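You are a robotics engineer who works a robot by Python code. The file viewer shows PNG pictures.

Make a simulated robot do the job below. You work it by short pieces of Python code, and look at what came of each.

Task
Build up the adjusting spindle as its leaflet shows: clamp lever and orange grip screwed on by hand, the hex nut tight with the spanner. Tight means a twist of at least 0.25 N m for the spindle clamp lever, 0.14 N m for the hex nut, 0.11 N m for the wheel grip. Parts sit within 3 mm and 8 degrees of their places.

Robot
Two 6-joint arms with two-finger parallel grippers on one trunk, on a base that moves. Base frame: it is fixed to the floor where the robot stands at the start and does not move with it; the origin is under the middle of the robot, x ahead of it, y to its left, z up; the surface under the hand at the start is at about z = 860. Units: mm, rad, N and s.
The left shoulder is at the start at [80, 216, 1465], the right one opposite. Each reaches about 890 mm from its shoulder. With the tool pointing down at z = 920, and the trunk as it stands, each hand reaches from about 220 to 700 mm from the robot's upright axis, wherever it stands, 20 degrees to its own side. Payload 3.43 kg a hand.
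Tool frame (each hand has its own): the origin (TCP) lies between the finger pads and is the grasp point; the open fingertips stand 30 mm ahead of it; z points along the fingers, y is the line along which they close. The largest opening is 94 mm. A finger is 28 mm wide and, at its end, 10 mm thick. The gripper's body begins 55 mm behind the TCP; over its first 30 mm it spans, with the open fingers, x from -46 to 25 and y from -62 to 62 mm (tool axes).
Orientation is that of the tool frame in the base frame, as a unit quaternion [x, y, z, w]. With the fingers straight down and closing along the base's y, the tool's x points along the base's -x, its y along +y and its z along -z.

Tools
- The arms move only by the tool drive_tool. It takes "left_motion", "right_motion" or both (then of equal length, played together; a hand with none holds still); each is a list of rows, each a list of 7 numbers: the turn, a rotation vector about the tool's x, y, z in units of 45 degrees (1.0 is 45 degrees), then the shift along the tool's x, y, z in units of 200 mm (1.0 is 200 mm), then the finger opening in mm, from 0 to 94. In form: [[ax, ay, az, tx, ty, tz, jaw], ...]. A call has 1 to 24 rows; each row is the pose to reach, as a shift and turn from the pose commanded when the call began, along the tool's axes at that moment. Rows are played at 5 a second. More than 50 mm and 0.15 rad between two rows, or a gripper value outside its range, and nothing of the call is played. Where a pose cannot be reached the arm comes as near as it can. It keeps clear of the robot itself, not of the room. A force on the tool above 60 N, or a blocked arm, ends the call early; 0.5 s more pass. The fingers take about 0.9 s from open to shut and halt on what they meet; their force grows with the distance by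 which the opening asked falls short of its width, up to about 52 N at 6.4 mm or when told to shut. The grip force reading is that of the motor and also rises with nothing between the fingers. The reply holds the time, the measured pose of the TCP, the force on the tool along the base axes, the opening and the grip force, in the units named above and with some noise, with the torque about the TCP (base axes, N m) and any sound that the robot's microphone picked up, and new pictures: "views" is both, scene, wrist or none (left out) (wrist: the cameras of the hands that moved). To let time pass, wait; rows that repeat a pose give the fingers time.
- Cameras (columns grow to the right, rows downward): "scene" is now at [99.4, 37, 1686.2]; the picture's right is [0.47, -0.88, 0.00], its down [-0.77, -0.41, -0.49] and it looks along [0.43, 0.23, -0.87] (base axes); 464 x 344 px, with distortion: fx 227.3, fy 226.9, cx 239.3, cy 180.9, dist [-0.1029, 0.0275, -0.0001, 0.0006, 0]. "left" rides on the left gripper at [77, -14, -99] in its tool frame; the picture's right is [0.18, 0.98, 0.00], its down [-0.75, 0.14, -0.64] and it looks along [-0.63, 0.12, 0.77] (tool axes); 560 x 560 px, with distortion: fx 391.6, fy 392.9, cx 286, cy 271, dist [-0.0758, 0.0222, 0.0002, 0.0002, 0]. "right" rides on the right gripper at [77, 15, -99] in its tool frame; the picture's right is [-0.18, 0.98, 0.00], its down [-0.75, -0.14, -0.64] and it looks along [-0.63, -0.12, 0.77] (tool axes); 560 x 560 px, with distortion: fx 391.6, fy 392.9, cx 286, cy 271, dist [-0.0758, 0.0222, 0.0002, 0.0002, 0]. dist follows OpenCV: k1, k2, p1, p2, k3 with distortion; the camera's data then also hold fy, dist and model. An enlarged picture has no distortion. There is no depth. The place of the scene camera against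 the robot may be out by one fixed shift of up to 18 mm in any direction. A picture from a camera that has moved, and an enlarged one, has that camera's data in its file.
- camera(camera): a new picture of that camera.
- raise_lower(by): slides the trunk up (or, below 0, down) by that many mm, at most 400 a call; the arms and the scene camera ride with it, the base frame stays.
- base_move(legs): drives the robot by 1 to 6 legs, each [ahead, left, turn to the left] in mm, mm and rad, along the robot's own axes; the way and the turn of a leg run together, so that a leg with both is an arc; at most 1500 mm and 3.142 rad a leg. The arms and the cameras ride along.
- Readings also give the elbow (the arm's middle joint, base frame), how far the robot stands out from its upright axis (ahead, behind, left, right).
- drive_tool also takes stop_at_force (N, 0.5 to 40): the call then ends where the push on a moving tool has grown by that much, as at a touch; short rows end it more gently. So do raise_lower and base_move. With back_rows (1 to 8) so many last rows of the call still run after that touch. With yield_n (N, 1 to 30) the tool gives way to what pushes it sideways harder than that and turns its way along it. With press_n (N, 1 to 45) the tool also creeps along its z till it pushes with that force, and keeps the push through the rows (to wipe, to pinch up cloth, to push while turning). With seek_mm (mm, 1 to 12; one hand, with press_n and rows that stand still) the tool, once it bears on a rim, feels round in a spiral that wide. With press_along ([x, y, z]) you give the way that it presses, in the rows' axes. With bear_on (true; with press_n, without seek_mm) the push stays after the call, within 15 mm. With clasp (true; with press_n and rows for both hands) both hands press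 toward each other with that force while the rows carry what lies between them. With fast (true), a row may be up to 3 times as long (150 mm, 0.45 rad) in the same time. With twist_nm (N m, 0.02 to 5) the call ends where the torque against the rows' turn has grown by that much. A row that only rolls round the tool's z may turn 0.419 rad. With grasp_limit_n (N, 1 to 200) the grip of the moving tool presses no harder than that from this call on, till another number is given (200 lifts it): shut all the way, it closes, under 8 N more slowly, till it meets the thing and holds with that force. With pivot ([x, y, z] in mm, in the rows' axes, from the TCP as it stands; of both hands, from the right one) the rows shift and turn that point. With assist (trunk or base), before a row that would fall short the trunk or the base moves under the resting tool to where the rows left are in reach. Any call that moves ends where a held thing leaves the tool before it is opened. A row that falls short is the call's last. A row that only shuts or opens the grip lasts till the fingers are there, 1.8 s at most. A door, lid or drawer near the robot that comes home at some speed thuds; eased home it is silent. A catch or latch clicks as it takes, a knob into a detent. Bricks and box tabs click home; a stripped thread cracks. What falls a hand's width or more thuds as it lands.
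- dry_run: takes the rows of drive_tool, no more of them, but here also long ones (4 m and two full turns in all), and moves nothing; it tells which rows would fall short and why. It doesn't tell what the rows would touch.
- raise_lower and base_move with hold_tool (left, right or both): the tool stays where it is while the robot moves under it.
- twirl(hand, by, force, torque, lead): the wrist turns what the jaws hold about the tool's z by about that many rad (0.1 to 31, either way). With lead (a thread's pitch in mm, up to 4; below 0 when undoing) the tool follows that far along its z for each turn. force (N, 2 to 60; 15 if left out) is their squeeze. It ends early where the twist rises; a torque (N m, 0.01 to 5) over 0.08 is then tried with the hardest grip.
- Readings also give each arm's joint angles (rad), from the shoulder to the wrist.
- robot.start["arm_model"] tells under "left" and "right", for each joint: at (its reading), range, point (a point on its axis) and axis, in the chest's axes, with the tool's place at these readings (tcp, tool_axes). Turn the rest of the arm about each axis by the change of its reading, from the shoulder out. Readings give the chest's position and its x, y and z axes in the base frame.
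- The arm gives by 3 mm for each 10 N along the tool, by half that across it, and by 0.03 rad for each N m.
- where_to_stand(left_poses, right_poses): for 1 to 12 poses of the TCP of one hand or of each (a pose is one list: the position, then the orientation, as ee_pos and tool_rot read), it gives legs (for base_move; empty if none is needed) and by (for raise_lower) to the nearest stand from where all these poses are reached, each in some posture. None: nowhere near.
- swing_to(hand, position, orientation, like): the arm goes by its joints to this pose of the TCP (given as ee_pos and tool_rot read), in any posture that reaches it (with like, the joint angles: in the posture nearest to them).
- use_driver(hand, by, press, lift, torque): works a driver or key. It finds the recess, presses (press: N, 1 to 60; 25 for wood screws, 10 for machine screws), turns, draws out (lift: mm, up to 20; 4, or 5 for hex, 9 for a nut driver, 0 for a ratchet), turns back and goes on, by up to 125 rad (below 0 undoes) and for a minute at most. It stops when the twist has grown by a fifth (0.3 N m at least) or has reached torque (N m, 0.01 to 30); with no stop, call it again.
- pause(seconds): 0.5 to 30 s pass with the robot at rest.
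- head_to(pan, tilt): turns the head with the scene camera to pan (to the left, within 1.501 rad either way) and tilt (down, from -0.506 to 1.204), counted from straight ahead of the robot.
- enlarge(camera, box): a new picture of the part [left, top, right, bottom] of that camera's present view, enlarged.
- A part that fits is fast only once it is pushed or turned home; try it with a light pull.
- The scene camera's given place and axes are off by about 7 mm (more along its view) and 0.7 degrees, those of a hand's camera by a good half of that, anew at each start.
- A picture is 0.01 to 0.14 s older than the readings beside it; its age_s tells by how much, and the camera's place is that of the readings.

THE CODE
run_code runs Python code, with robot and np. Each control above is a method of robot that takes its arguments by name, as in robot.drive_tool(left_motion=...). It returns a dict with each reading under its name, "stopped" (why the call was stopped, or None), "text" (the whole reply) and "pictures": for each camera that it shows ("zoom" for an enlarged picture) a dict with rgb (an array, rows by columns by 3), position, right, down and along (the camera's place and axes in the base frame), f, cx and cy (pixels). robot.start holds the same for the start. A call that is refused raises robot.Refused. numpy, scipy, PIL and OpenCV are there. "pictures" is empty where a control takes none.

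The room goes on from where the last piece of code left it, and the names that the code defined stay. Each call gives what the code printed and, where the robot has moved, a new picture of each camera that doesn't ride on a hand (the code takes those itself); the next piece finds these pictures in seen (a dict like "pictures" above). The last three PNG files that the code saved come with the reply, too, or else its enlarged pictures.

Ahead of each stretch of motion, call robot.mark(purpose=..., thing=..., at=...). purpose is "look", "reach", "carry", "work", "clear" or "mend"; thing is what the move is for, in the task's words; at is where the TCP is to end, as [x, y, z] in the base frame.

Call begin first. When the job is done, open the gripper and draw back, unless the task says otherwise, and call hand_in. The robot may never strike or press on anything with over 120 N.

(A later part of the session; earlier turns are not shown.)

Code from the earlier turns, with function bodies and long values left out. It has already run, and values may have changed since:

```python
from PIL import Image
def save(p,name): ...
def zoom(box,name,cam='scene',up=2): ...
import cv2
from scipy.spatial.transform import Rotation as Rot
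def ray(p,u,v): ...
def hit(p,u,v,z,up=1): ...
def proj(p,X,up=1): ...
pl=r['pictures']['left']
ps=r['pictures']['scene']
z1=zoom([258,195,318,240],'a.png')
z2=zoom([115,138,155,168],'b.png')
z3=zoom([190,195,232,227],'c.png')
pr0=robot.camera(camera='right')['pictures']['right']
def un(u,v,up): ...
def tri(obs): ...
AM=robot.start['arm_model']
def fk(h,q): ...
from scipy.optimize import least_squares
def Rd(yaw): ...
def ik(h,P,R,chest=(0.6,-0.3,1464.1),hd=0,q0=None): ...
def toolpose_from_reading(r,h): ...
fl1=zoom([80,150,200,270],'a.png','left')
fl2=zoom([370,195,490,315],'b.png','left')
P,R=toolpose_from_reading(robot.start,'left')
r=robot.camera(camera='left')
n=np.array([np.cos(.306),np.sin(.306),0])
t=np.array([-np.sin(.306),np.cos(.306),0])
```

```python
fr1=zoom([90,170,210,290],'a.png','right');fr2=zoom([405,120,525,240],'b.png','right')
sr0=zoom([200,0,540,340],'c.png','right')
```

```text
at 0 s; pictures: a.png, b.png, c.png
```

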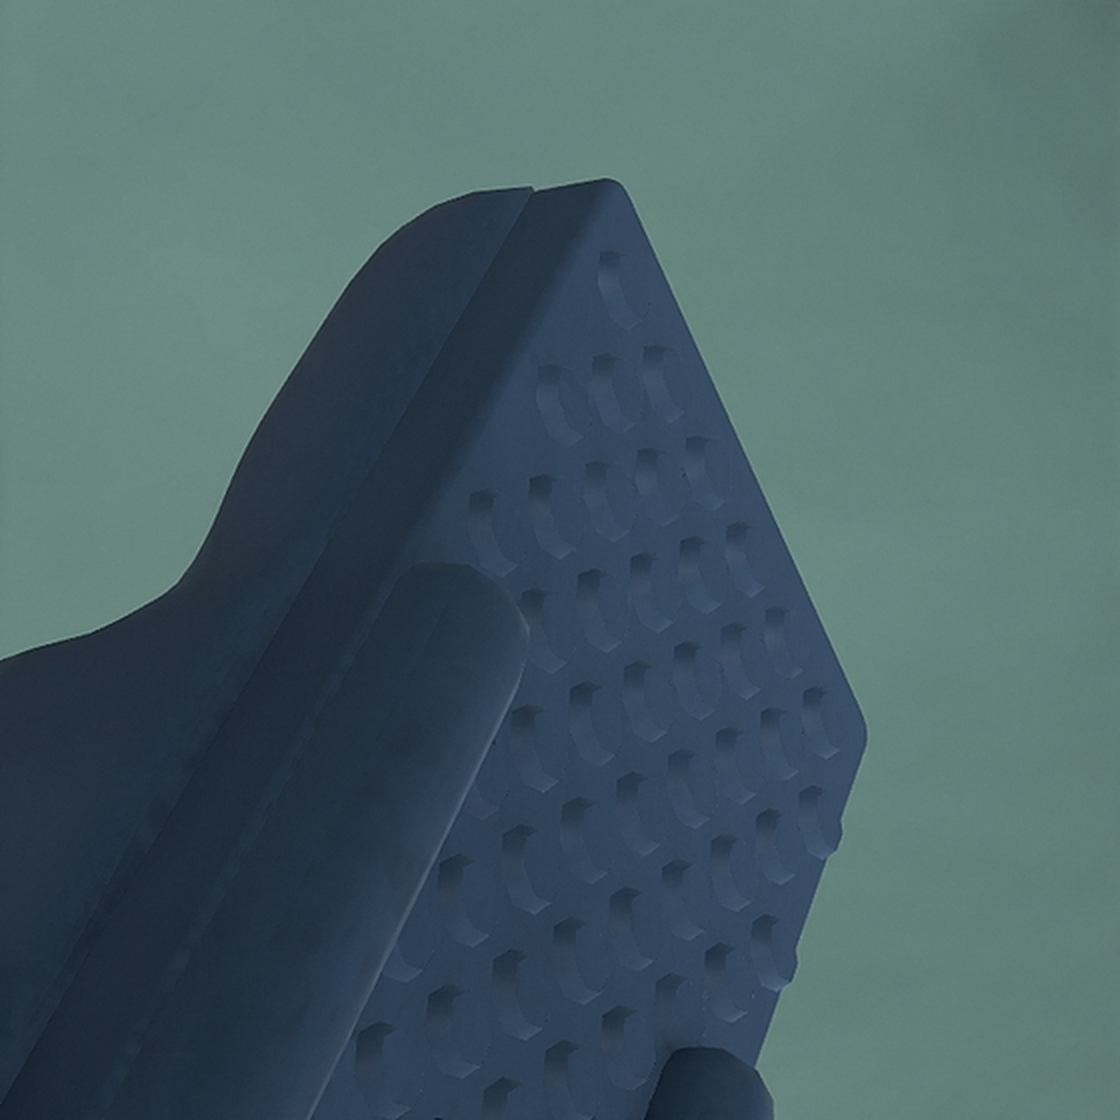

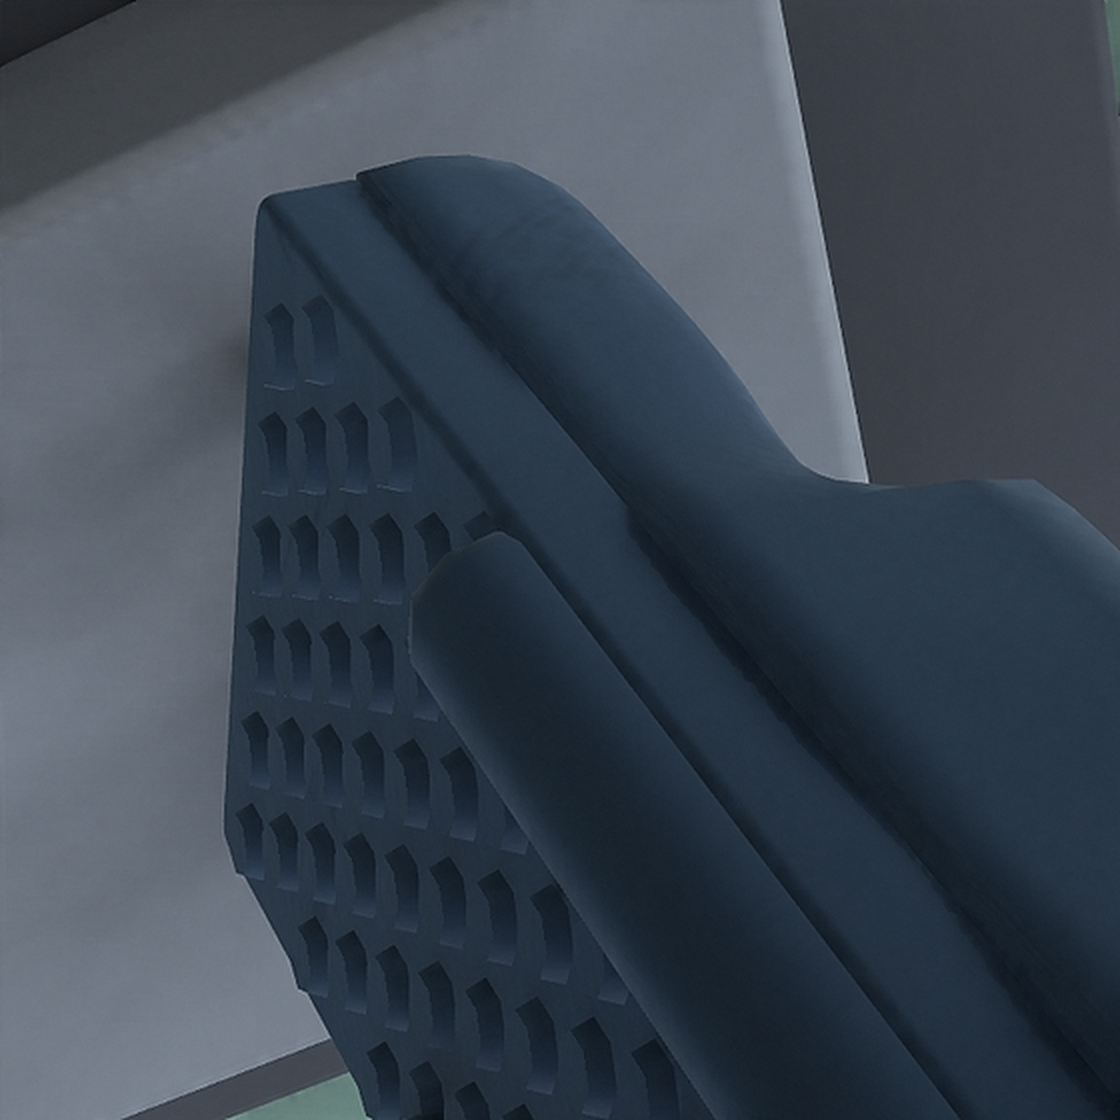

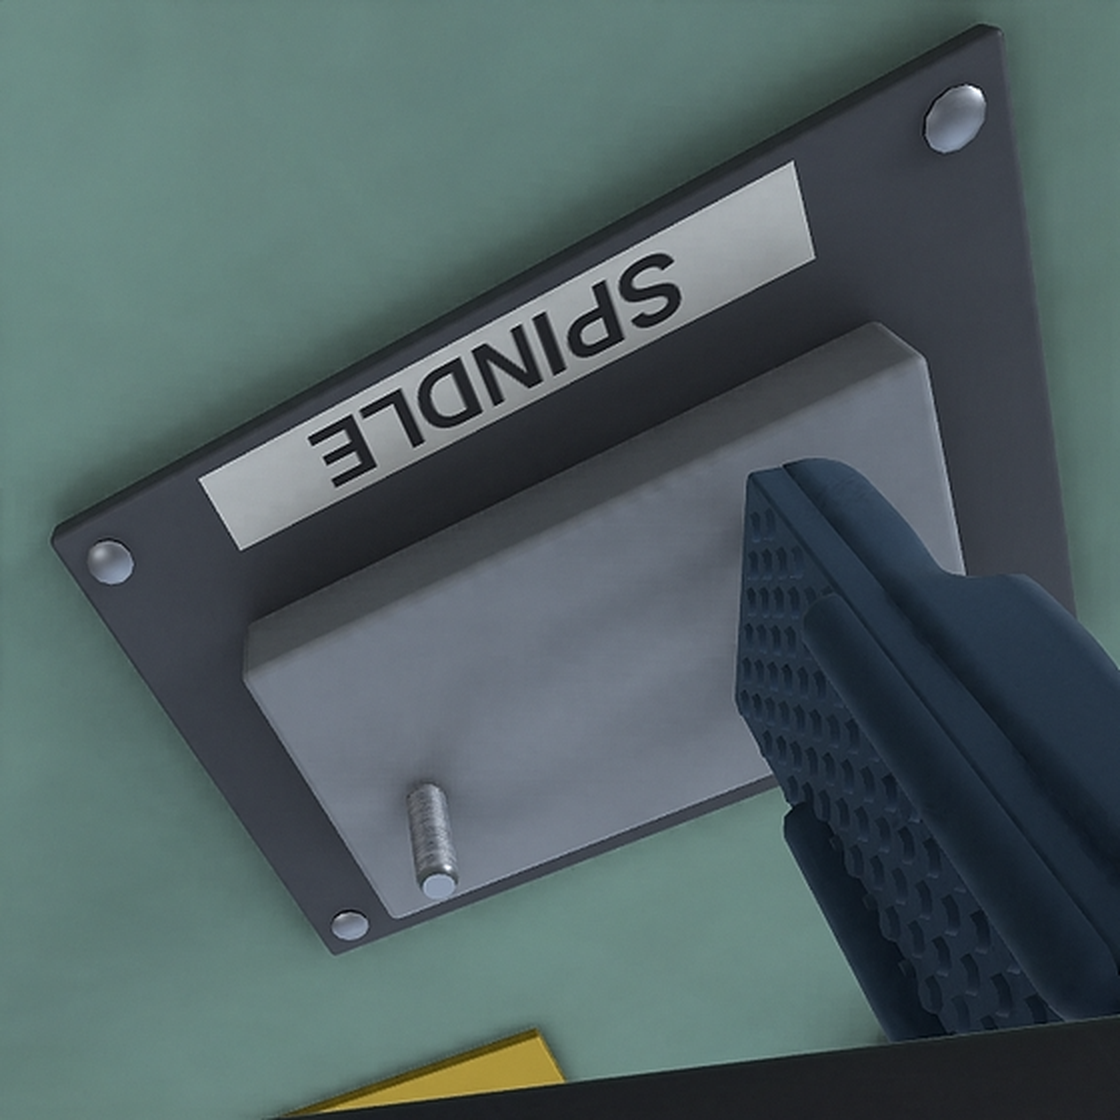

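```python
np.set_printoptions(precision=3,suppress=True,linewidth=160)
CH=np.array(robot.start['chest position']); CA=np.array(robot.start['chest axes']).T
def camR(p):
    M=np.stack([p['right'],p['down'],p['along']],1); U,_,V=np.linalg.svd(M); return U@V
NOM={}
for h,p in (('left',pl),('right',pr0)):
    P=CH+CA@np.array(AM[h]['tcp']); R=Rot.from_matrix(CA@np.array(AM[h]['tool_axes']).T).as_matrix()
    NOM[h]=(R.T@(p['position']-P),R.T@camR(p)); print(h,NOM[h])
def toolof(p,h):
    R=camR(p)@NOM[h][1].T; return p['position']-R@NOM[h][0],R
CORR={'left':np.zeros(6),'right':np.zeros(6),'scene':np.zeros(6)}
def cal(p,h,c=None,frame='base'):
    c=CORR[h] if c is None else c; q=dict(p)
    if h=='scene':
        Rc=camR(p); pos=p['position']+Rc@c[:3]; Rc=Rc@Rot.from_rotvec(c[3:]).as_matrix()
    else:
        P,R=toolof(p,h) if frame=='base' else (np.zeros(3),np.eye(3))
        pos=P+R@(NOM[h][0]+c[:3]); Rc=R@Rot.from_rotvec(c[3:]).as_matrix()@NOM[h][1]
    q.update(position=pos,right=Rc[:,0],down=Rc[:,1],along=Rc[:,2]); return q
FING={'left':[(fl1,803,180,1,-1),(fl1,810,752,-1,-1),(fl2,430,151,1,1),(fl2,199,642,-1,1)],
      'right':[(fr1,621,176,1,-1),(fr1,870,731,-1,-1),(fr2,258,198,1,1),(fr2,224,839,-1,1)]}
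def fres(h,c,w,e,zt=30):
    return np.concatenate([proj(cal(p,h,c,'tool'),[sx*w,sy*(47+e),zt],2)[0]-[u,v] for p,u,v,sx,sy in FING[h]])
def f(x):
    return np.r_[fres('left',x[:6],x[12],x[13])/2,fres('right',x[6:12],x[12],x[13])/2,x[:3]/3,x[6:9]/3,x[3:6]/.006,x[9:12]/.006,(x[12]-14)/.5,x[13]/.5]
s=least_squares(f,np.r_[np.zeros(12),14,0],x_scale=np.r_[[1]*3,[.01]*3,[1]*3,[.01]*3,1,1]); print(s.x,s.fun[:16]*2, np.sqrt(np.diag(np.linalg.inv(s.jac.T@s.jac))))
CORR['left']=s.x[:6].copy();CORR['right']=s.x[6:12].copy()
for uv in [(275,695),(400,565),(550,460),(700,405),(900,383)]: print('disc',hit(z2,*uv,872,2))
for uv in [(310,570),(615,288),(228,535),(410,210)]: print('plate edge',hit(z2,*uv,868,2))
```

```text
left (array([ 76.718, -14.346, -99.21 ]), array([[ 0.184, -0.753, -0.632],
       [ 0.983,  0.142,  0.118],
       [ 0.001, -0.643,  0.766]]))
right (array([ 76.143,  16.58 , -98.516]), array([[-0.185, -0.754, -0.63 ],
       [ 0.983, -0.141, -0.12 ],
       [ 0.001, -0.642,  0.767]]))
[ 3.963 -2.585 -0.706 -0.004  0.003 -0.001 -7.1   -6.261  5.409  0.003 -0.003  0.003 13.661  0.545] [ 0.084  1.666 -0.546 -2.105 -0.508 -0.899  1.009  1.188 -0.771 -1.003  1.395  0.964  0.24   0.138 -0.86   0.05 ] [0.876 0.702 1.143 0.004 0.004 0.002 0.783 0.647 1.069 0.004 0.004 0.002 0.119 0.393]
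disc [321.377 711.408 872.   ]
disc [356.563 710.52  872.   ]
disc [390.454 701.042 872.   ]
disc [415.395 683.165 872.   ]
disc [438.913 650.76  872.   ]
plate edge [348.405 728.923 868.   ]
plate edge [431.926 721.224 868.   ]
plate edge [347.106 749.271 868.   ]
plate edge [427.528 772.437 868.   ]
at 0 s; pictures: none, as the robot has not moved
```

```python
print(pr0['position'],sr0['position'],fr1['position'])
z4=zoom([180,130,300,220],'c.png'); sl0=zoom([100,30,400,330],'a.png','left')
def show(p,name,pts=None,up=2,lines=None):
    im=cv2.resize(np.asarray(p['rgb']).astype('uint8'),None,fx=up,fy=up,interpolation=cv2.INTER_CUBIC)
    if pts is not None:
        for u,v in proj(p,pts,up): cv2.circle(im,(int(round(u)),int(round(v))),1,(255,255,0),-1)
    Image.fromarray(im).save(name)
c=cal(sr0,'right')
for n_,uv in dict(nl=(955,118),nr=(111,561),fr=(350,924),l1=(794,161),l2=(815,259),l3=(199,478),l4=(240,550)).items(): print(n_,hit(c,*uv,866,2))
for n_,uv in dict(nl=(143,572),l1=(238,615),l2=(244,553)).items(): print(n_,hit(z1,*uv,866,2))
```

```text
[ 310.7  -33.5 1098.3] [ 310.7  -33.5 1098.3] [ 310.7  -33.5 1098.3]
nl [368.069  58.166 866.   ]
nr [414.604 -92.87  866.   ]
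fr [517.528 -61.29  866.   ]
l1 [369.359  33.747 866.   ]
l2 [384.806  38.291 866.   ]
l3 [401.714 -72.036 866.   ]
l4 [417.145 -67.47  866.   ]
nl [357.03   58.115 866.   ]
l1 [358.246  33.424 866.   ]
l2 [372.929  38.333 866.   ]
at 0 s; pictures: c.png, a.png
```

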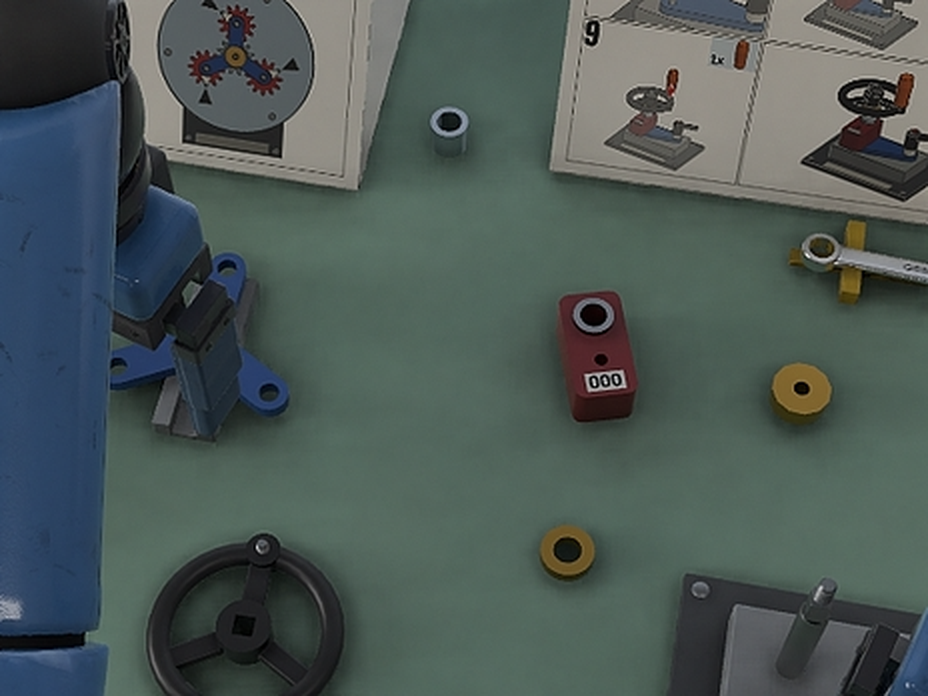

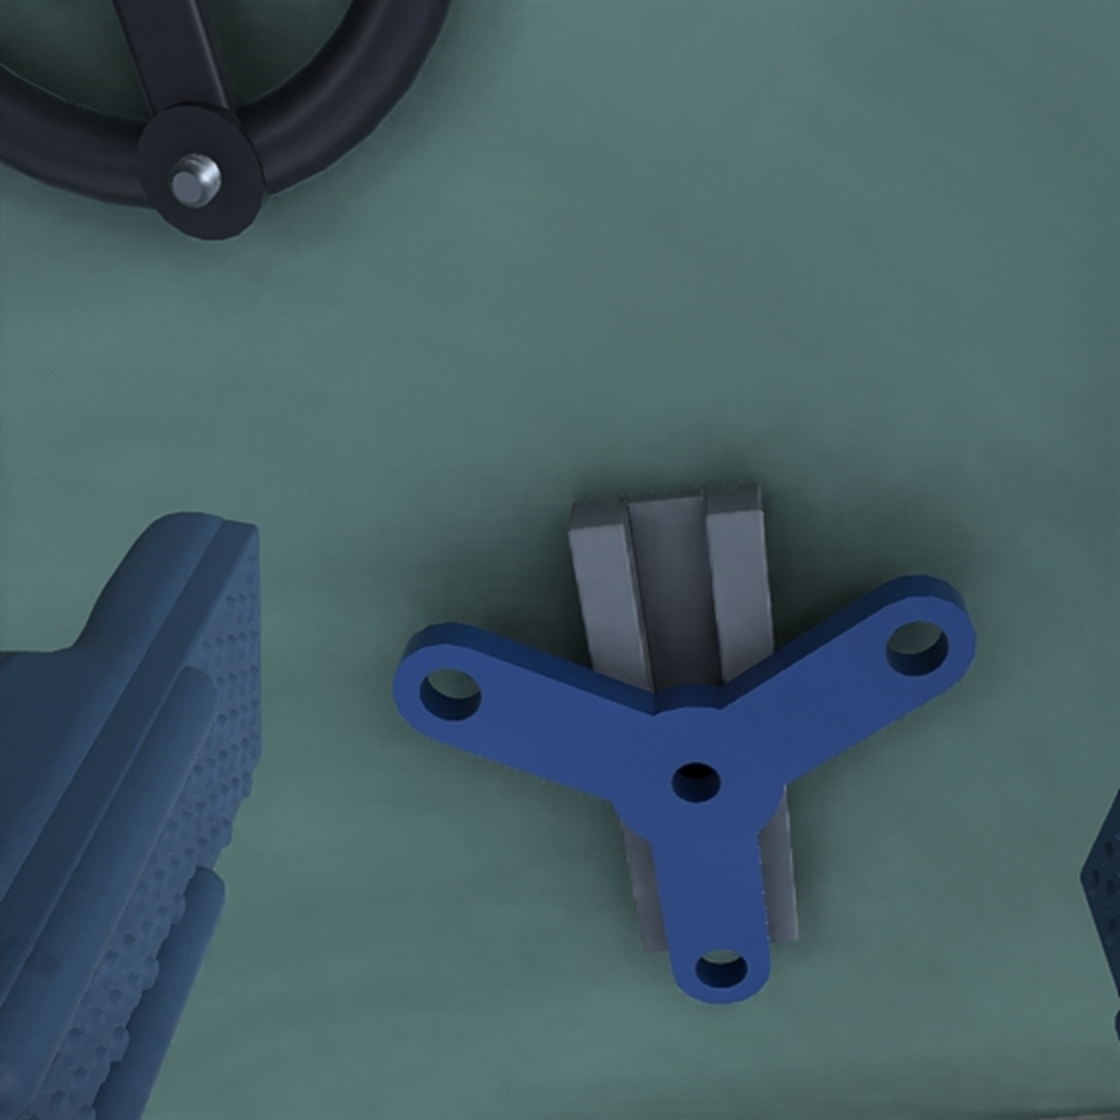

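```python
NOM['right']=(np.array([76.7,14.6,-99.1]),NOM['right'][1]); CORR['right'][:3]+=np.array([76.143,16.58,-98.516])-NOM['right'][0]
pairs=[(cal(sr0,'right'),955,118,z1,143,572,866),(cal(sr0,'right'),794,161,z1,238,615,866),(cal(sr0,'right'),815,259,z1,244,553,866),
 (cal(sl0,'left'),451,694,z4,268,392,882),(cal(sl0,'left'),721,968,z4,227,267,882),(cal(sl0,'left'),189,185,z3,524,120,895)]
def f(x):
    r=[x[:3]/10,x[3:6]/.01]
    for i,(p,u,v,q,a,b,z) in enumerate(pairs):
        r.append(hit(p,u,v,z+x[6+i],2)[:2]-hit(cal(q,'scene',x[:6]),a,b,z+x[6+i],2)[:2]); r.append([x[6+i]/(2 if i<3 else 8)])
    return np.concatenate(r)
s=least_squares(f,np.zeros(12));print(s.x,s.fun); CORR['scene']=s.x[:6].copy()
c=cal(z2,'scene'); Hb,Hp,Hs=[hit(c,*uv,868,2) for uv in [(547,277),(455,226),(285,531)]]; print(Hb,Hp,Hs)
print('spindle',hit(cal(z1,'scene'),375,322,886,2))
from scipy.interpolate import PchipInterpolator
ST={'last':robot.start}; CMD={}; JAW={'left':94.,'right':94.}
def yawof(R): return float(np.arctan2(-R[1,0],-R[0,0]))
def pose(h):
    return toolof(robot.camera(camera=h)['pictures'][h],h)
for h in ('left','right'): CMD[h]=pose(h)
CMD['left']=(np.array([400,374,1000.]),Rd(0));CMD['right']=(np.array([387,-49,1000.]),Rd(0))
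def rows_from(h,poses):
    P0,R0=CMD[h]
    return [list(map(float,np.r_[Rot.from_matrix(R0.T@R).as_rotvec()/(np.pi/4),R0.T@(P-P0)/200,j])) for P,R,j in poses]
def ease(n,a=0.2):
    t=(np.arange(n)+.5)/n; v=np.minimum(1,np.minimum(t,1-t)/a+.15) if a>0 else np.ones(n); return np.cumsum(v)/v.sum()
def path(h,via,dyaw=0,jaw=None,n=10,a=0.2,R1=None,ts=(0,1),js=(0,1)):
    # smooth path through via points from the commanded pose; dyaw about base z over the share ts of the way
    P0,R0=CMD[h]; pts=np.array([P0]+[np.array(v,float) for v in via]); d=np.r_[0,np.cumsum(np.maximum(np.linalg.norm(np.diff(pts,axis=0),axis=1),1e-3))]
    sp=PchipInterpolator(d/d[-1],pts); out=[]; j1=JAW[h] if jaw is None else jaw
    Rz=lambda y:Rot.from_euler('z',y).as_matrix()
    rv=np.zeros(3) if R1 is None else Rot.from_matrix((Rz(dyaw)@R0).T@R1).as_rotvec()
    for s_ in ease(n,a):
        w=np.clip((s_-ts[0])/(ts[1]-ts[0]),0,1); wj=np.clip((s_-js[0])/(js[1]-js[0]),0,1)
        out.append((sp(min(s_,1)),Rz(dyaw*w)@R0@Rot.from_rotvec(rv*w).as_matrix(),JAW[h]+(j1-JAW[h])*wj))
    return out
def rep(r,hs):
    print('t',r.get('time_s'),'stopped:',r['stopped'],{k:r[k] for k in r if 'sound' in k or 'heard' in k or 'mean' in k})
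    for h in hs:
        R=Rot.from_quat(r[h+'_tool_rot']).as_matrix()
        print(' ',h,r[h+'_ee_pos'],'yaw %.3f'%yawof(R),'z',R[:2,2],'F',r[h+'_contact_force'],'M',r[h+'_moment'],'w',r[h+'_width'],'g',r[h+'_grip_force'],'q',r[h+'_joint angles'])
def go(left=None,right=None,dry=False,quiet=False,**kw):
    d={h:p for h,p in (('left',left),('right',right)) if p is not None}
    args={h+'_motion':rows_from(h,p) for h,p in d.items()}
    if dry:
        r=robot.dry_run(**args); print(r['text']); return r
    r=robot.drive_tool(**args,**kw); ST['last']=r
    for h,p in d.items():
        CMD[h]=p[-1][:2] if not r['stopped'] and not kw.get('press_n') and not kw.get('yield_n') else pose(h); JAW[h]=p[-1][2]
    if not quiet: rep(r,d)
    return r
def trunk(by,**kw):
    z0=ST['last']['chest position'][2]; r=robot.raise_lower(by=by,**kw); ST['last']=r
    for h in CMD:
        if kw.get('hold_tool') not in (h,'both'): CMD[h]=(CMD[h][0]+[0,0,by],CMD[h][1])
    rep(r,CMD); print(r['chest position'],r['trunk travel left (down, up)']); return r
pL=path('left',[[400,480,1045],[401,745,1065]],dyaw=np.radians(185),jaw=70,n=24,a=0.1)
pR=path('right',[[440,-65,1030],[575,-85,1075]],dyaw=0.3,jaw=50,n=24,a=0.2)
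go(pL,pR,dry=True)
```

```text
[  1.209  -7.385   6.476   0.002   0.003  -0.002  -0.032   0.236  -0.216  -0.453  -0.963 -14.301] [ 0.121 -0.739  0.648  0.229  0.287 -0.209 -0.235 -0.076 -0.016 -0.166  0.132  0.118  0.536 -0.091 -0.108  0.109  0.064 -0.057 -0.271 -0.359 -0.12   0.117
  0.364 -1.788]
[438.327 735.504 868.   ] [439.531 761.151 868.   ] [364.209 739.498 868.   ]
spindle [446.23   35.287 886.   ]
left hand would fall short: row 2, 3, 4, 5, 6, 7, 8, 9, 10, 11, 12, 13, 14, 15, 23, 24 (row 2: joint 5 at its end (1 is at the shoulder); short by 13.0 mm and 0.105 rad; another posture of the arm reaches the last pose; with assist the robot looks for a place from which the rows are in reach)
right hand would fall short: row 3, 4, 5, 6, 7, 8, 9, 10, 11, 12, 13, 14, 15, 16, 17, 18, 19, 20, 21, 22, 23, 24 (row 3: joint 5 at its end (1 is at the shoulder); short by 8.0 mm and 0.017 rad; no clear posture reaches the last pose from here; it does with the base -71.0 mm ahead and 71.0 to the left; it does with the tool turned by [0.227, -0.122, 0.0] rad about the base axes; with assist the robot looks for a place from which the rows are in reach)
at 0 s; pictures: scene
```

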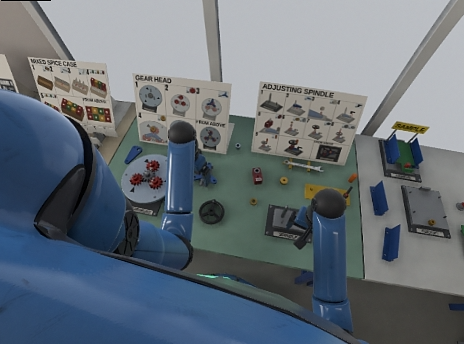

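```python
from scipy.optimize import brentq
for r_ in (340,380,420,460,500,540,580,620,650):
    q0=None; ok=[]
    for z in range(1160,780,-10):
        q,e,m=ik('left',[80+r_,215.5,z],Rd(0),(0,0,1464))
        if e<.1 and m>0.01: ok.append(z)
    print(r_,min(ok),max(ok))
def chk(h,poses,cz=None):
    c=np.array(ST['last']['chest position']); 
    if cz: c[2]=cz
    q=np.array(ST['last'][h+'_joint angles']); out=[]
    for P,R,j in poses:
        q,e,m=ik(h,P,R,c,q0=q); out.append((e,m))
    print(h,'max err',max(o[0] for o in out),'min margin',min(o[1] for o in out),'q end',q)
pL=path('left',[[401,500,1005],[401,745,1045]],dyaw=np.radians(185),jaw=70,n=24,a=0.1)
pR=path('right',[[450,-62,1005],[590,-85,1048]],dyaw=0.3,jaw=50,n=24,a=0.2)
chk('left',pL);chk('right',pR)
r=go(pL,pR,dry=True)
```

```text
340 790 990
380 790 1000
420 790 1010
460 790 1020
500 800 1040
540 840 1070
580 900 1110
620 980 1160
650 1050 1160
left max err 0.0 min margin 0.0 q end [ 1.026  0.863  0.     0.802 -0.    -1.665  2.202]
right max err 0.0 min margin -0.004 q end [-0.252  0.536  0.     1.408  0.    -1.944 -0.048]
left hand would fall short: row 23, 24 (row 23: joint 6 at its end (1 is at the shoulder); short by 3.0 mm and 1.117 rad; another posture of the arm reaches the last pose; with assist the robot looks for a place from which the rows are in reach)
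at 0 s; pictures: scene
```

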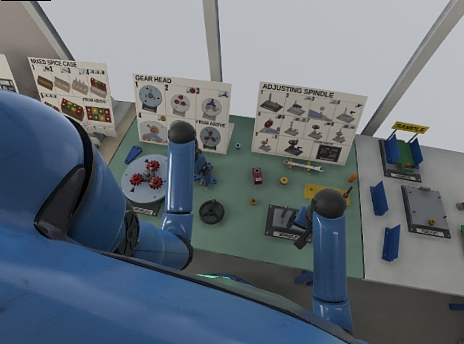

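```python
pL=path('left',[[401,500,1005],[401,745,1045]],dyaw=np.radians(172),jaw=70,n=24,a=0.1)
pR=path('right',[[450,-62,1004],[590,-80,1046]],dyaw=0.3,jaw=50,n=24,a=0.2)
robot.mark(purpose='reach',thing='blue clamp plate',at=[401,745,892])
r=go(pL,pR,views='both'); print(r['text'])
pl1=r['pictures']['left'];pr1=r['pictures']['right'];show(pl1,'a.png');show(pr1,'b.png')
for h,p in (('left',pl1),('right',pr1)): P,R=toolof(p,h); print(P,yawof(R),R[:2,2],CMD[h][0])
```

```text
t 5.5 stopped: None {}
  left [399.1, 745.8, 1044.3] yaw 3.004 z [-0.002 -0.004] F [-0.2, -0.2, 0.2] M [0.01, 0.04, 0.0] w 70.0 g 0.0 q [1.028, 0.866, 0.0, 0.796, 0.0, -1.665, 1.976]
  right [590.3, -82.5, 1044.8] yaw 0.297 z [-0.002 -0.   ] F [-0.1, -0.2, -0.8] M [-0.01, 0.01, -0.01] w 50.3 g 0.0 q [-0.257, 0.538, 0.0, 1.396, 0.0, -1.936, -0.04]
time_s: 5.5
left_ee_pos: [399.1, 745.8, 1044.3]
left_tool_rot: [0.998, -0.069, -0.001, 0.002]
left_contact_force: [-0.2, -0.2, 0.2]
left_moment: [0.01, 0.04, 0.0]
left_width: 70.0
left_grip_force: 0.0
left_joint angles: [1.028, 0.866, 0.0, 0.796, 0.0, -1.665, 1.976]
left_elbow: [232.6, 472.1, 1257.2]
right_ee_pos: [590.3, -82.5, 1044.8]
right_tool_rot: [-0.148, 0.989, 0.0, -0.001]
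right_contact_force: [-0.1, -0.2, -0.8]
right_moment: [-0.01, 0.01, -0.01]
right_width: 50.3
right_grip_force: 0.0
right_joint angles: [-0.257, 0.538, 0.0, 1.396, 0.0, -1.936, -0.04]
right_elbow: [290.1, -161.4, 1171.8]
left joints allow a turn about the tool's z of: [4.887, -1.047]
right joints allow a turn about the tool's z of: [2.967, -2.967]
trunk travel left (down, up): [-796.0, 44.0]
robot x, y, heading: [-0.3, -3.0, -0.006]
stands out: [639.0, 332.0, 799.0, 304.0]
chest position: [0.6, -0.4, 1464.1]
chest axes: [[1.0, 0.0, -0.0002], [0.0, 1.0, 0.0], [0.0002, 0.0, 1.0]]
head pan, tilt: [0.49, 1.063]
[ 400.728  744.946 1045.684] 3.0028074286638144 [-0.001 -0.003] [ 401.  745. 1045.]
[ 589.871  -81.917 1044.396] 0.29843666305581423 [-0.001 -0.   ] [ 590.  -80. 1046.]
at 5 s; pictures: scene, a.png, b.png
```

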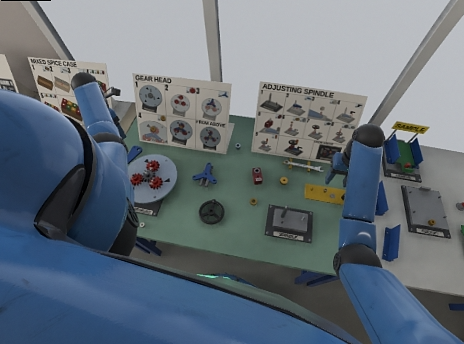

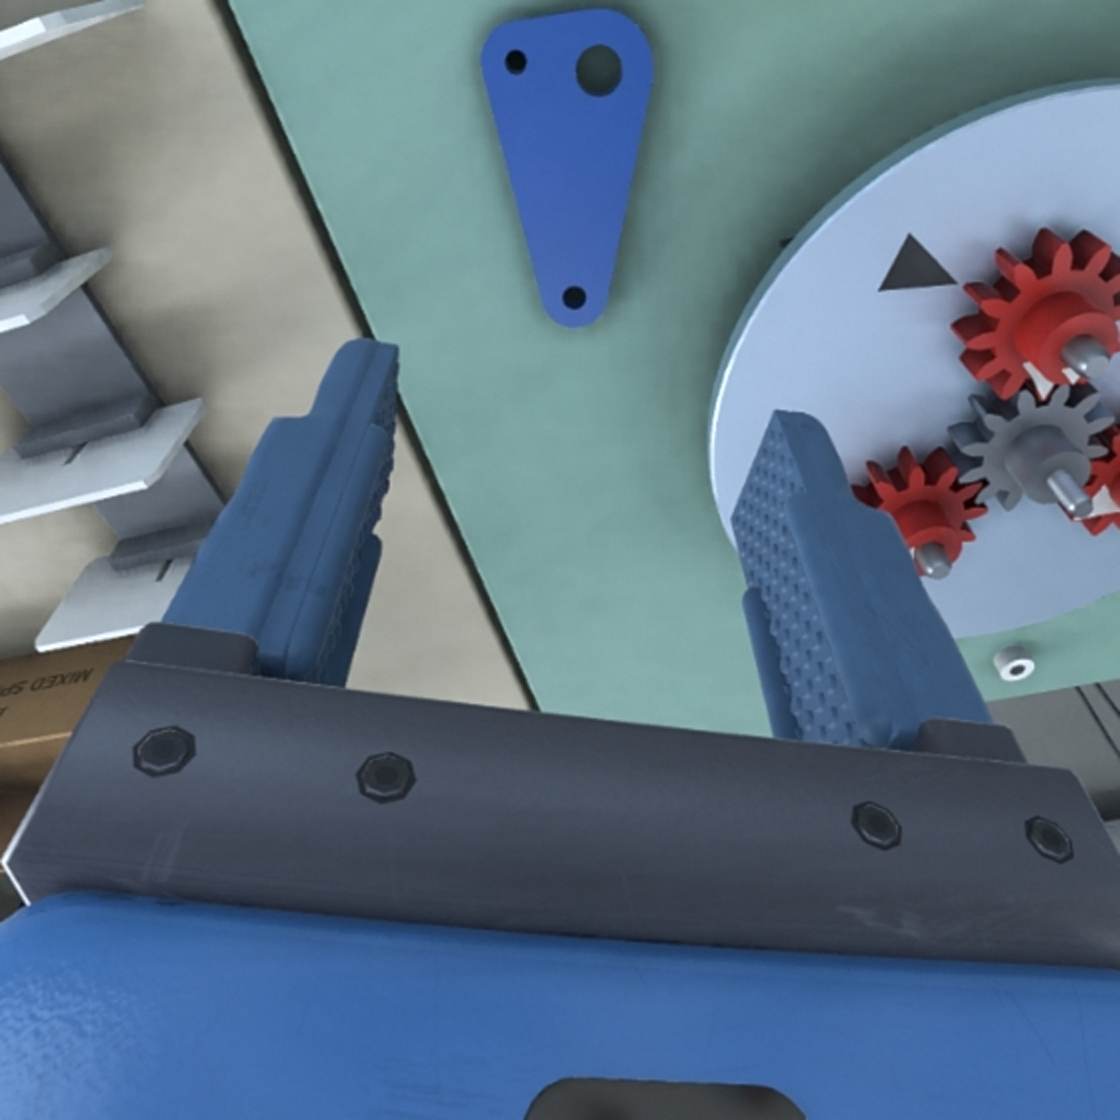

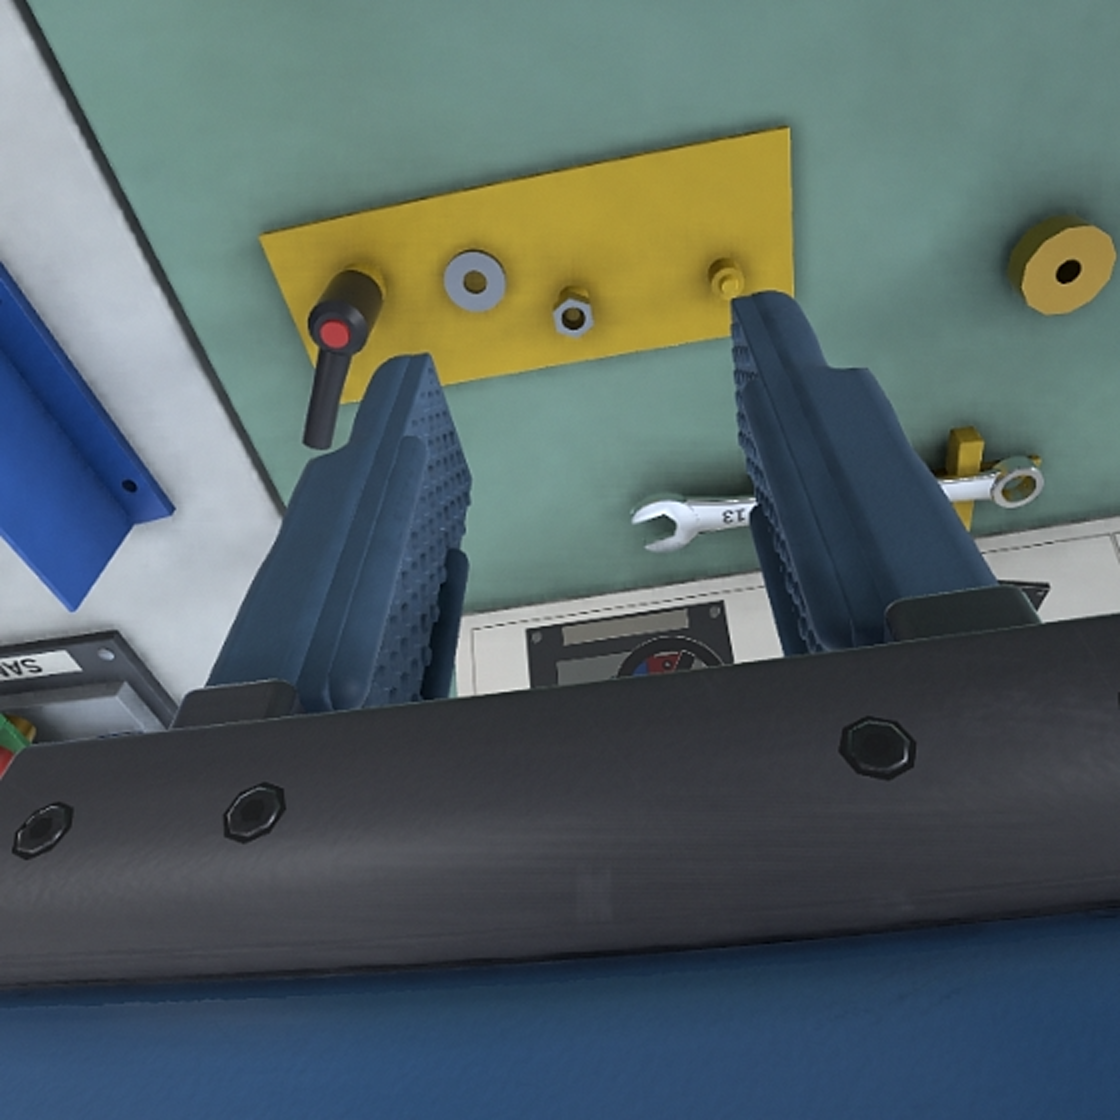

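```python
pa1=zoom([195,0,375,180],'a.png','left'); ra1=zoom([120,50,410,340],'b.png','right'); sp1=zoom([460,285,555,380],'x.png','left'); z5=zoom([258,195,318,240],'c.png'); z6=zoom([120,208,164,241],'x.png')
ra1b=zoom([140,100,310,270],'x.png','right')
for p in (pl1,pa1,sp1,pr1,ra1): print(p['position'],p['along']*100,p['age_s'])
for h in ('left','right'):
    P,R,_=fk(h,ST['last'][h+'_joint angles']); print(h,P+ST['last']['chest position'])
c=cal(pl1,'left'); print([hit(c,*uv,868,2) for uv in ((598,70),(515,62),(573,298))], hit(c,1017,666,870,2), hit(cal(seen['scene'],'scene'),142,224,870))
show(pa1,'a.png');show(ra1,'b.png');show(z5,'c.png')
```

```text
[ 478.8  748.8 1144.8] [-64.27  -3.15 -76.55] 0.103
[ 478.8  748.8 1144.8] [-64.27  -3.15 -76.55] 0.103
[ 478.8  748.8 1144.8] [-64.27  -3.15 -76.55] 0.103
[ 512.4  -90.5 1143.6] [ 63.67   7.08 -76.78] 0.095
[ 512.4  -90.5 1143.6] [ 63.67   7.08 -76.78] 0.095
left [ 400.177  745.382 1044.877]
right [ 590.255  -82.054 1045.327]
[array([443.373, 739.207, 868.   ]), array([444.437, 765.152, 868.   ]), array([368.18 , 743.397, 868.   ])] [175.517 491.202 870.   ] [171.586 488.232 870.   ]
at 5 s; pictures: a.png, b.png, c.png
```

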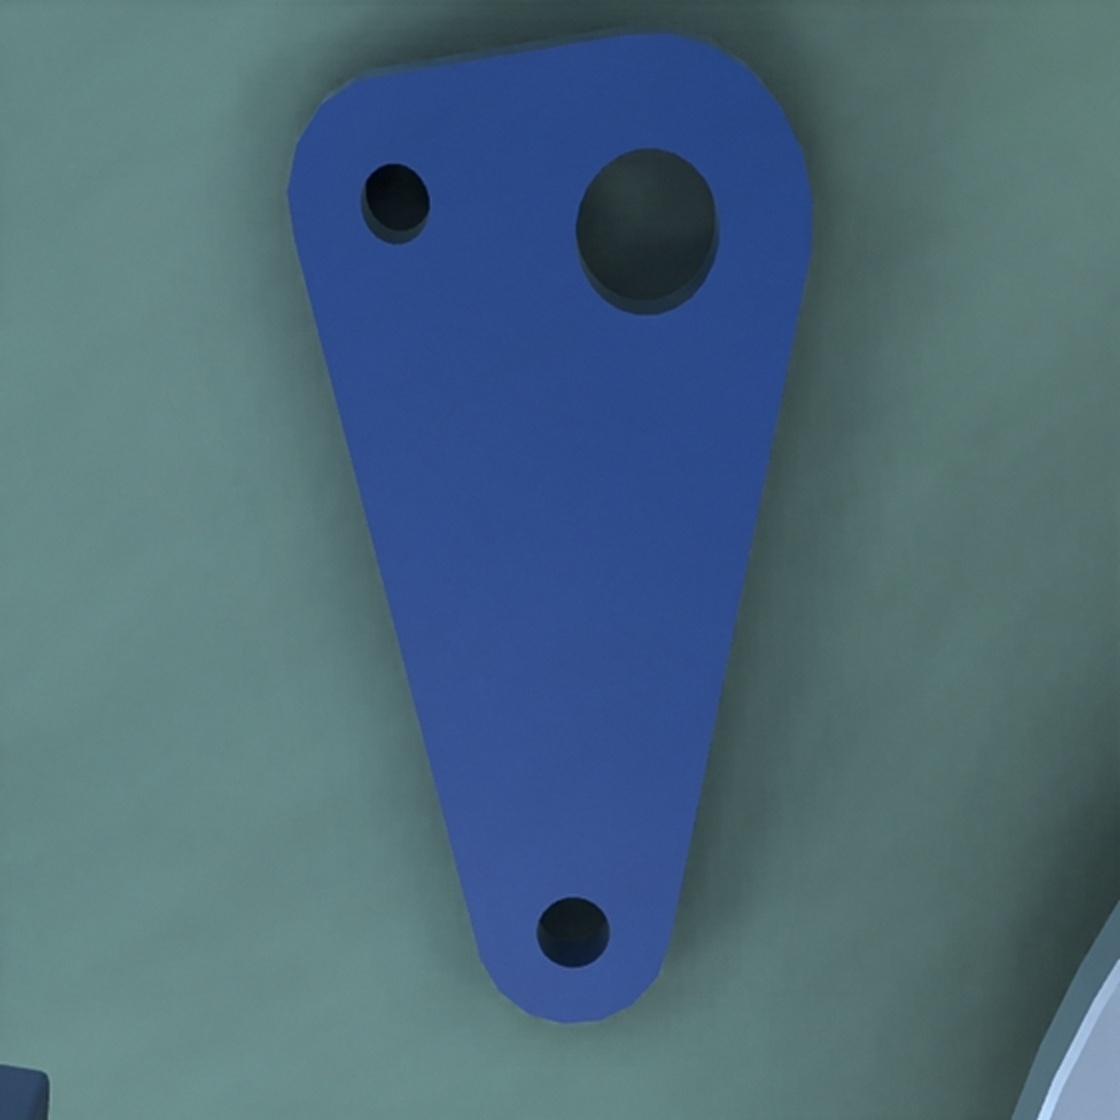

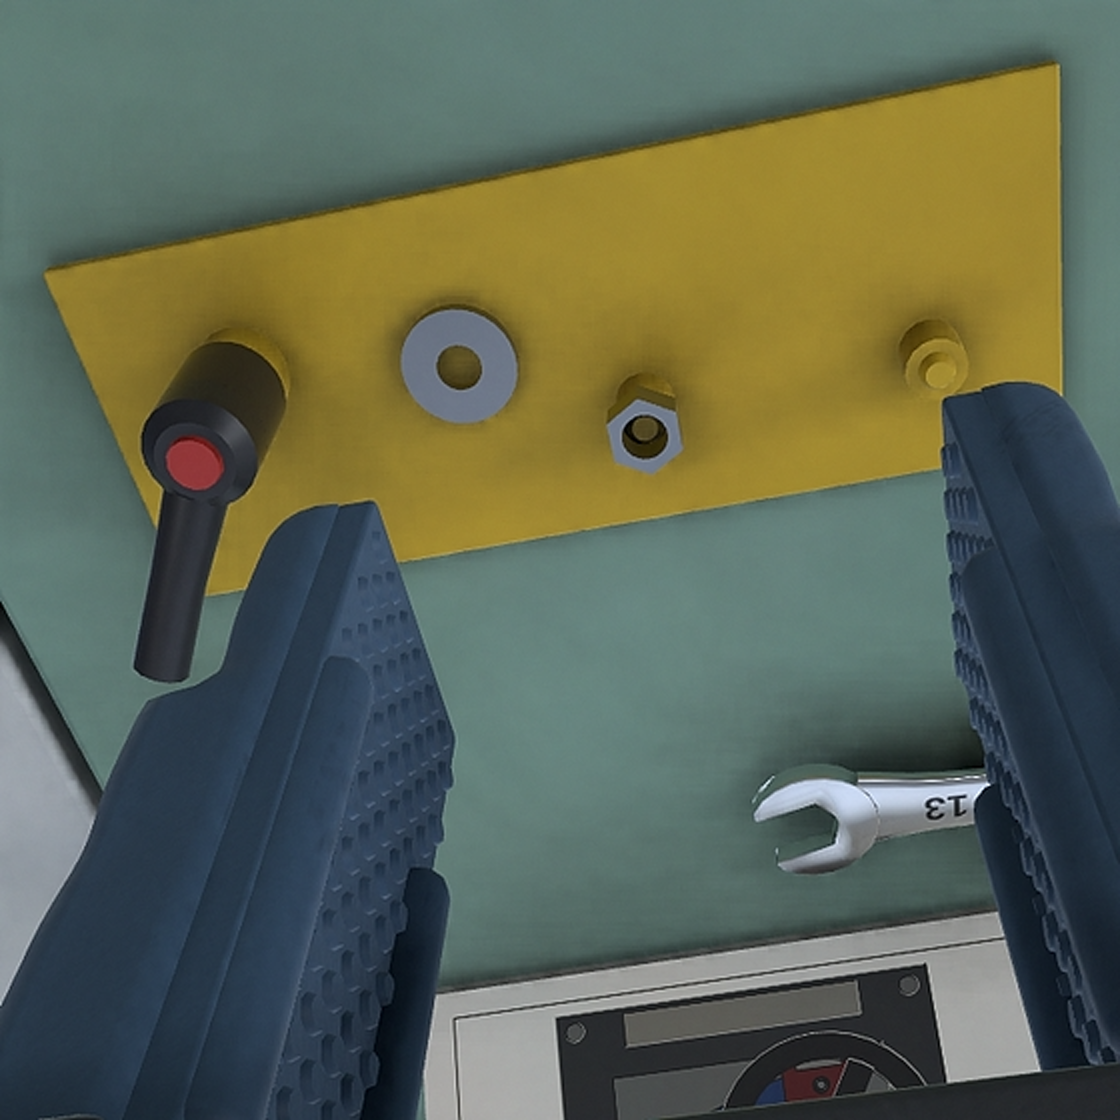

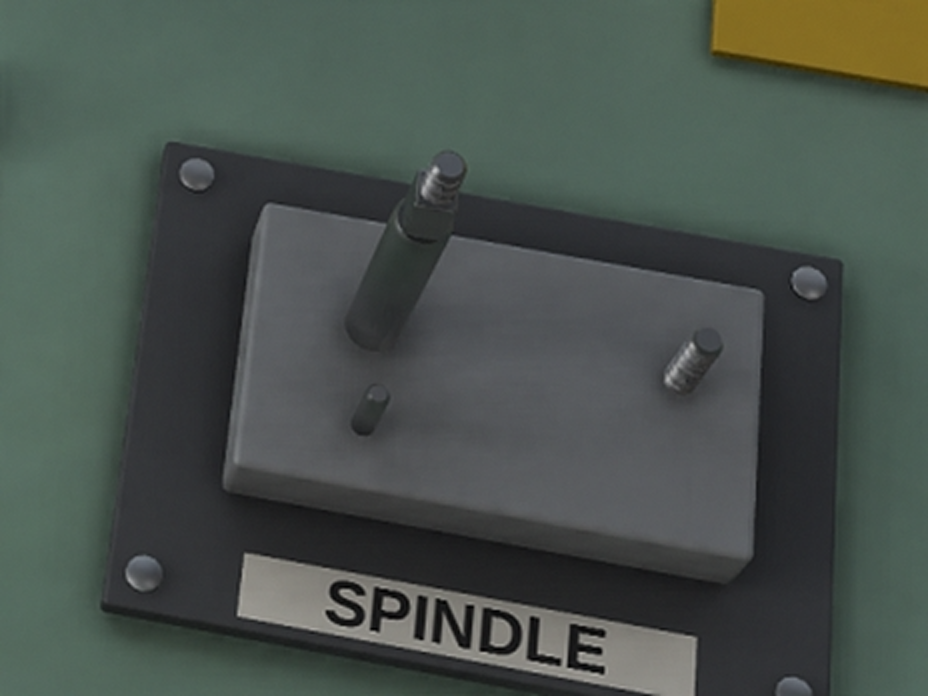

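```python
from scipy.ndimage import map_coordinates,gaussian_filter
def fused(h,p=None):
    r=ST['last']; Ps=[np.array(r[h+'_ee_pos'])]; Rs=[Rot.from_quat(r[h+'_tool_rot']).as_matrix()]
    if p is None: p=robot.camera(camera=h)['pictures'][h]
    P,R=toolof(p,h); Ps.append(P);Rs.append(R)
    P,R,_=fk(h,r[h+'_joint angles']); A=np.array(r['chest axes']).T; Ps.append(A@P+r['chest position']);Rs.append(A@R)
    LOG.append((h,Ps,Rs))
    return np.mean(Ps,0),Rot.from_matrix(np.array(Rs)).mean().as_matrix()
LOG=[]
_toolof=toolof
def toolof(p,h): return p['tool'] if 'tool' in p else _toolof(p,h)
def pose(h): return fused(h)
def snap(h,box=None,name=None,up=2):
    p=robot.camera(camera=h)['pictures'][h] if box is None else robot.enlarge(camera=h,box=[int(b) for b in box])['pictures']['zoom']
    if h!='scene': p['tool']=fused(h,p)
    p['cam']=h
    if name: show(p,name,up=up)
    return p
for p in (pl1,pa1,sp1): p['tool']=fused('left',p);p['cam']='left'
for p in (pr1,ra1,ra1b): p['tool']=fused('right',p);p['cam']='right'
def C(p,frame='base'): return cal(p,p['cam'],frame=frame)
def snapat(h,X,half,name=None,up=2):
    p=snap(h); u,v=proj(C(p),X)[0]; W,H=p['rgb'].shape[1],p['rgb'].shape[0]; hv=half*H/W
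    u=np.clip(u,half,W-half);v=np.clip(v,hv,H-hv)
    return snap(h,[u-half,v-hv,u+half,v+hv],name,up)
def hits(c,uv,z):
    return np.array([hit(c,u,v,z) for u,v in uv])
def edges(c,A,B,sig=1.0):
    # strongest colour edge on each image segment A[i]->B[i] (pixels)
    im=gaussian_filter(np.asarray(c['rgb'],float),(sig,sig,0)); out=[];st=[]
    for a,b in zip(A,B):
        n=max(9,int(np.linalg.norm(b-a)*4)); t=np.linspace(0,1,n); uv=a+t[:,None]*(b-a)
        pr=np.stack([map_coordinates(im[...,k],[uv[:,1],uv[:,0]],order=1,mode='nearest') for k in range(3)],1)
        g=np.linalg.norm(gaussian_filter(np.gradient(pr,axis=0),(2,0)),axis=1); i=int(np.argmax(g))
        out.append(uv[i]); st.append(g[i] if 0<i<n-1 else 0)
    return np.array(out),np.array(st)
def circ(c,X,r,w=1.0,arc=(0,360),fixr=False,it=2,sig=1.0):
    X=np.array(X,float); th=np.radians(np.linspace(arc[0],arc[1],90)); d=np.stack([np.cos(th),np.sin(th),0*th],1)
    for k in range(it):
        uv,st=edges(c,proj(c,X+d*(r-w)),proj(c,X+d*(r+w)),sig); uv=uv[st>0.15*np.median(st)]; Q=hits(c,uv,X[2])
        s=least_squares(lambda x:np.linalg.norm(Q[:,:2]-x[:2],axis=1)-(r if fixr else x[2]),[X[0],X[1],r],loss='cauchy',f_scale=0.08)
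        X[:2]=s.x[:2]; r=r if fixr else s.x[2]; w=max(w/2,0.35)
    ok=np.abs(s.fun)<0.2
    return dict(X=X,r=round(float(r),3),n=int(ok.sum()),e=round(float(np.std(s.fun[ok])),3),uv=uv[ok])
def ring(X,r,n=40): th=np.linspace(0,2*np.pi,n,endpoint=False); return np.array(X)+r*np.stack([np.cos(th),np.sin(th),0*th],1)
def pc(n,f): print(n,f['X'],'r',f['r'],'n',f['n'],'e',f['e'])
c=C(pa1); F1=[circ(c,hit(c,*uv,868,2),r_) for uv,r_ in (((648,232),7.3),((396,204),3.5),((573,932),4))]
for f_ in F1: pc('hole',f_)
robot.mark(purpose='reach',thing='blue clamp plate',at=[406,747,892])
r=trunk(-100)
pa2=snapat('left',[408,748,868],130,'a.png'); ra2=snap('right',None,'b.png')
c=C(pa2); F2=[circ(c,f_['X'],f_['r'],2,it=3) for f_ in F1]
for f_ in F2: pc('hole',f_)
```

```text
hole [442.232 739.322 868.   ] r 7.36 n 87 e 0.044
hole [443.549 765.205 868.   ] r 3.482 n 85 e 0.037
hole [367.689 743.227 868.   ] r 4.455 n 90 e 0.026
t 7.2 stopped: None {}
  left [399.7, 745.0, 945.3] yaw 3.002 z [-0.002 -0.004] F [-0.4, -0.5, -0.1] M [0.01, 0.01, -0.03] w 70.0 g 0.0 q [1.028, 0.867, 0.0, 0.792, 0.0, -1.663, 1.974]
  right [590.3, -82.4, 945.6] yaw 0.297 z [-0.002 -0.   ] F [-0.2, 0.2, -0.1] M [0.01, -0.01, 0.03] w 50.3 g 0.0 q [-0.257, 0.539, 0.0, 1.396, 0.0, -1.937, -0.04]
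[0.1, 0.5, 1364.9] [-696.0, 144.0]
hole [441.495 739.275 868.   ] r 7.367 n 89 e 0.04
hole [442.819 765.174 868.   ] r 3.484 n 90 e 0.035
hole [367.07  743.188 868.   ] r 4.431 n 90 e 0.026
at 7 s; pictures: scene, a.png, b.png
```

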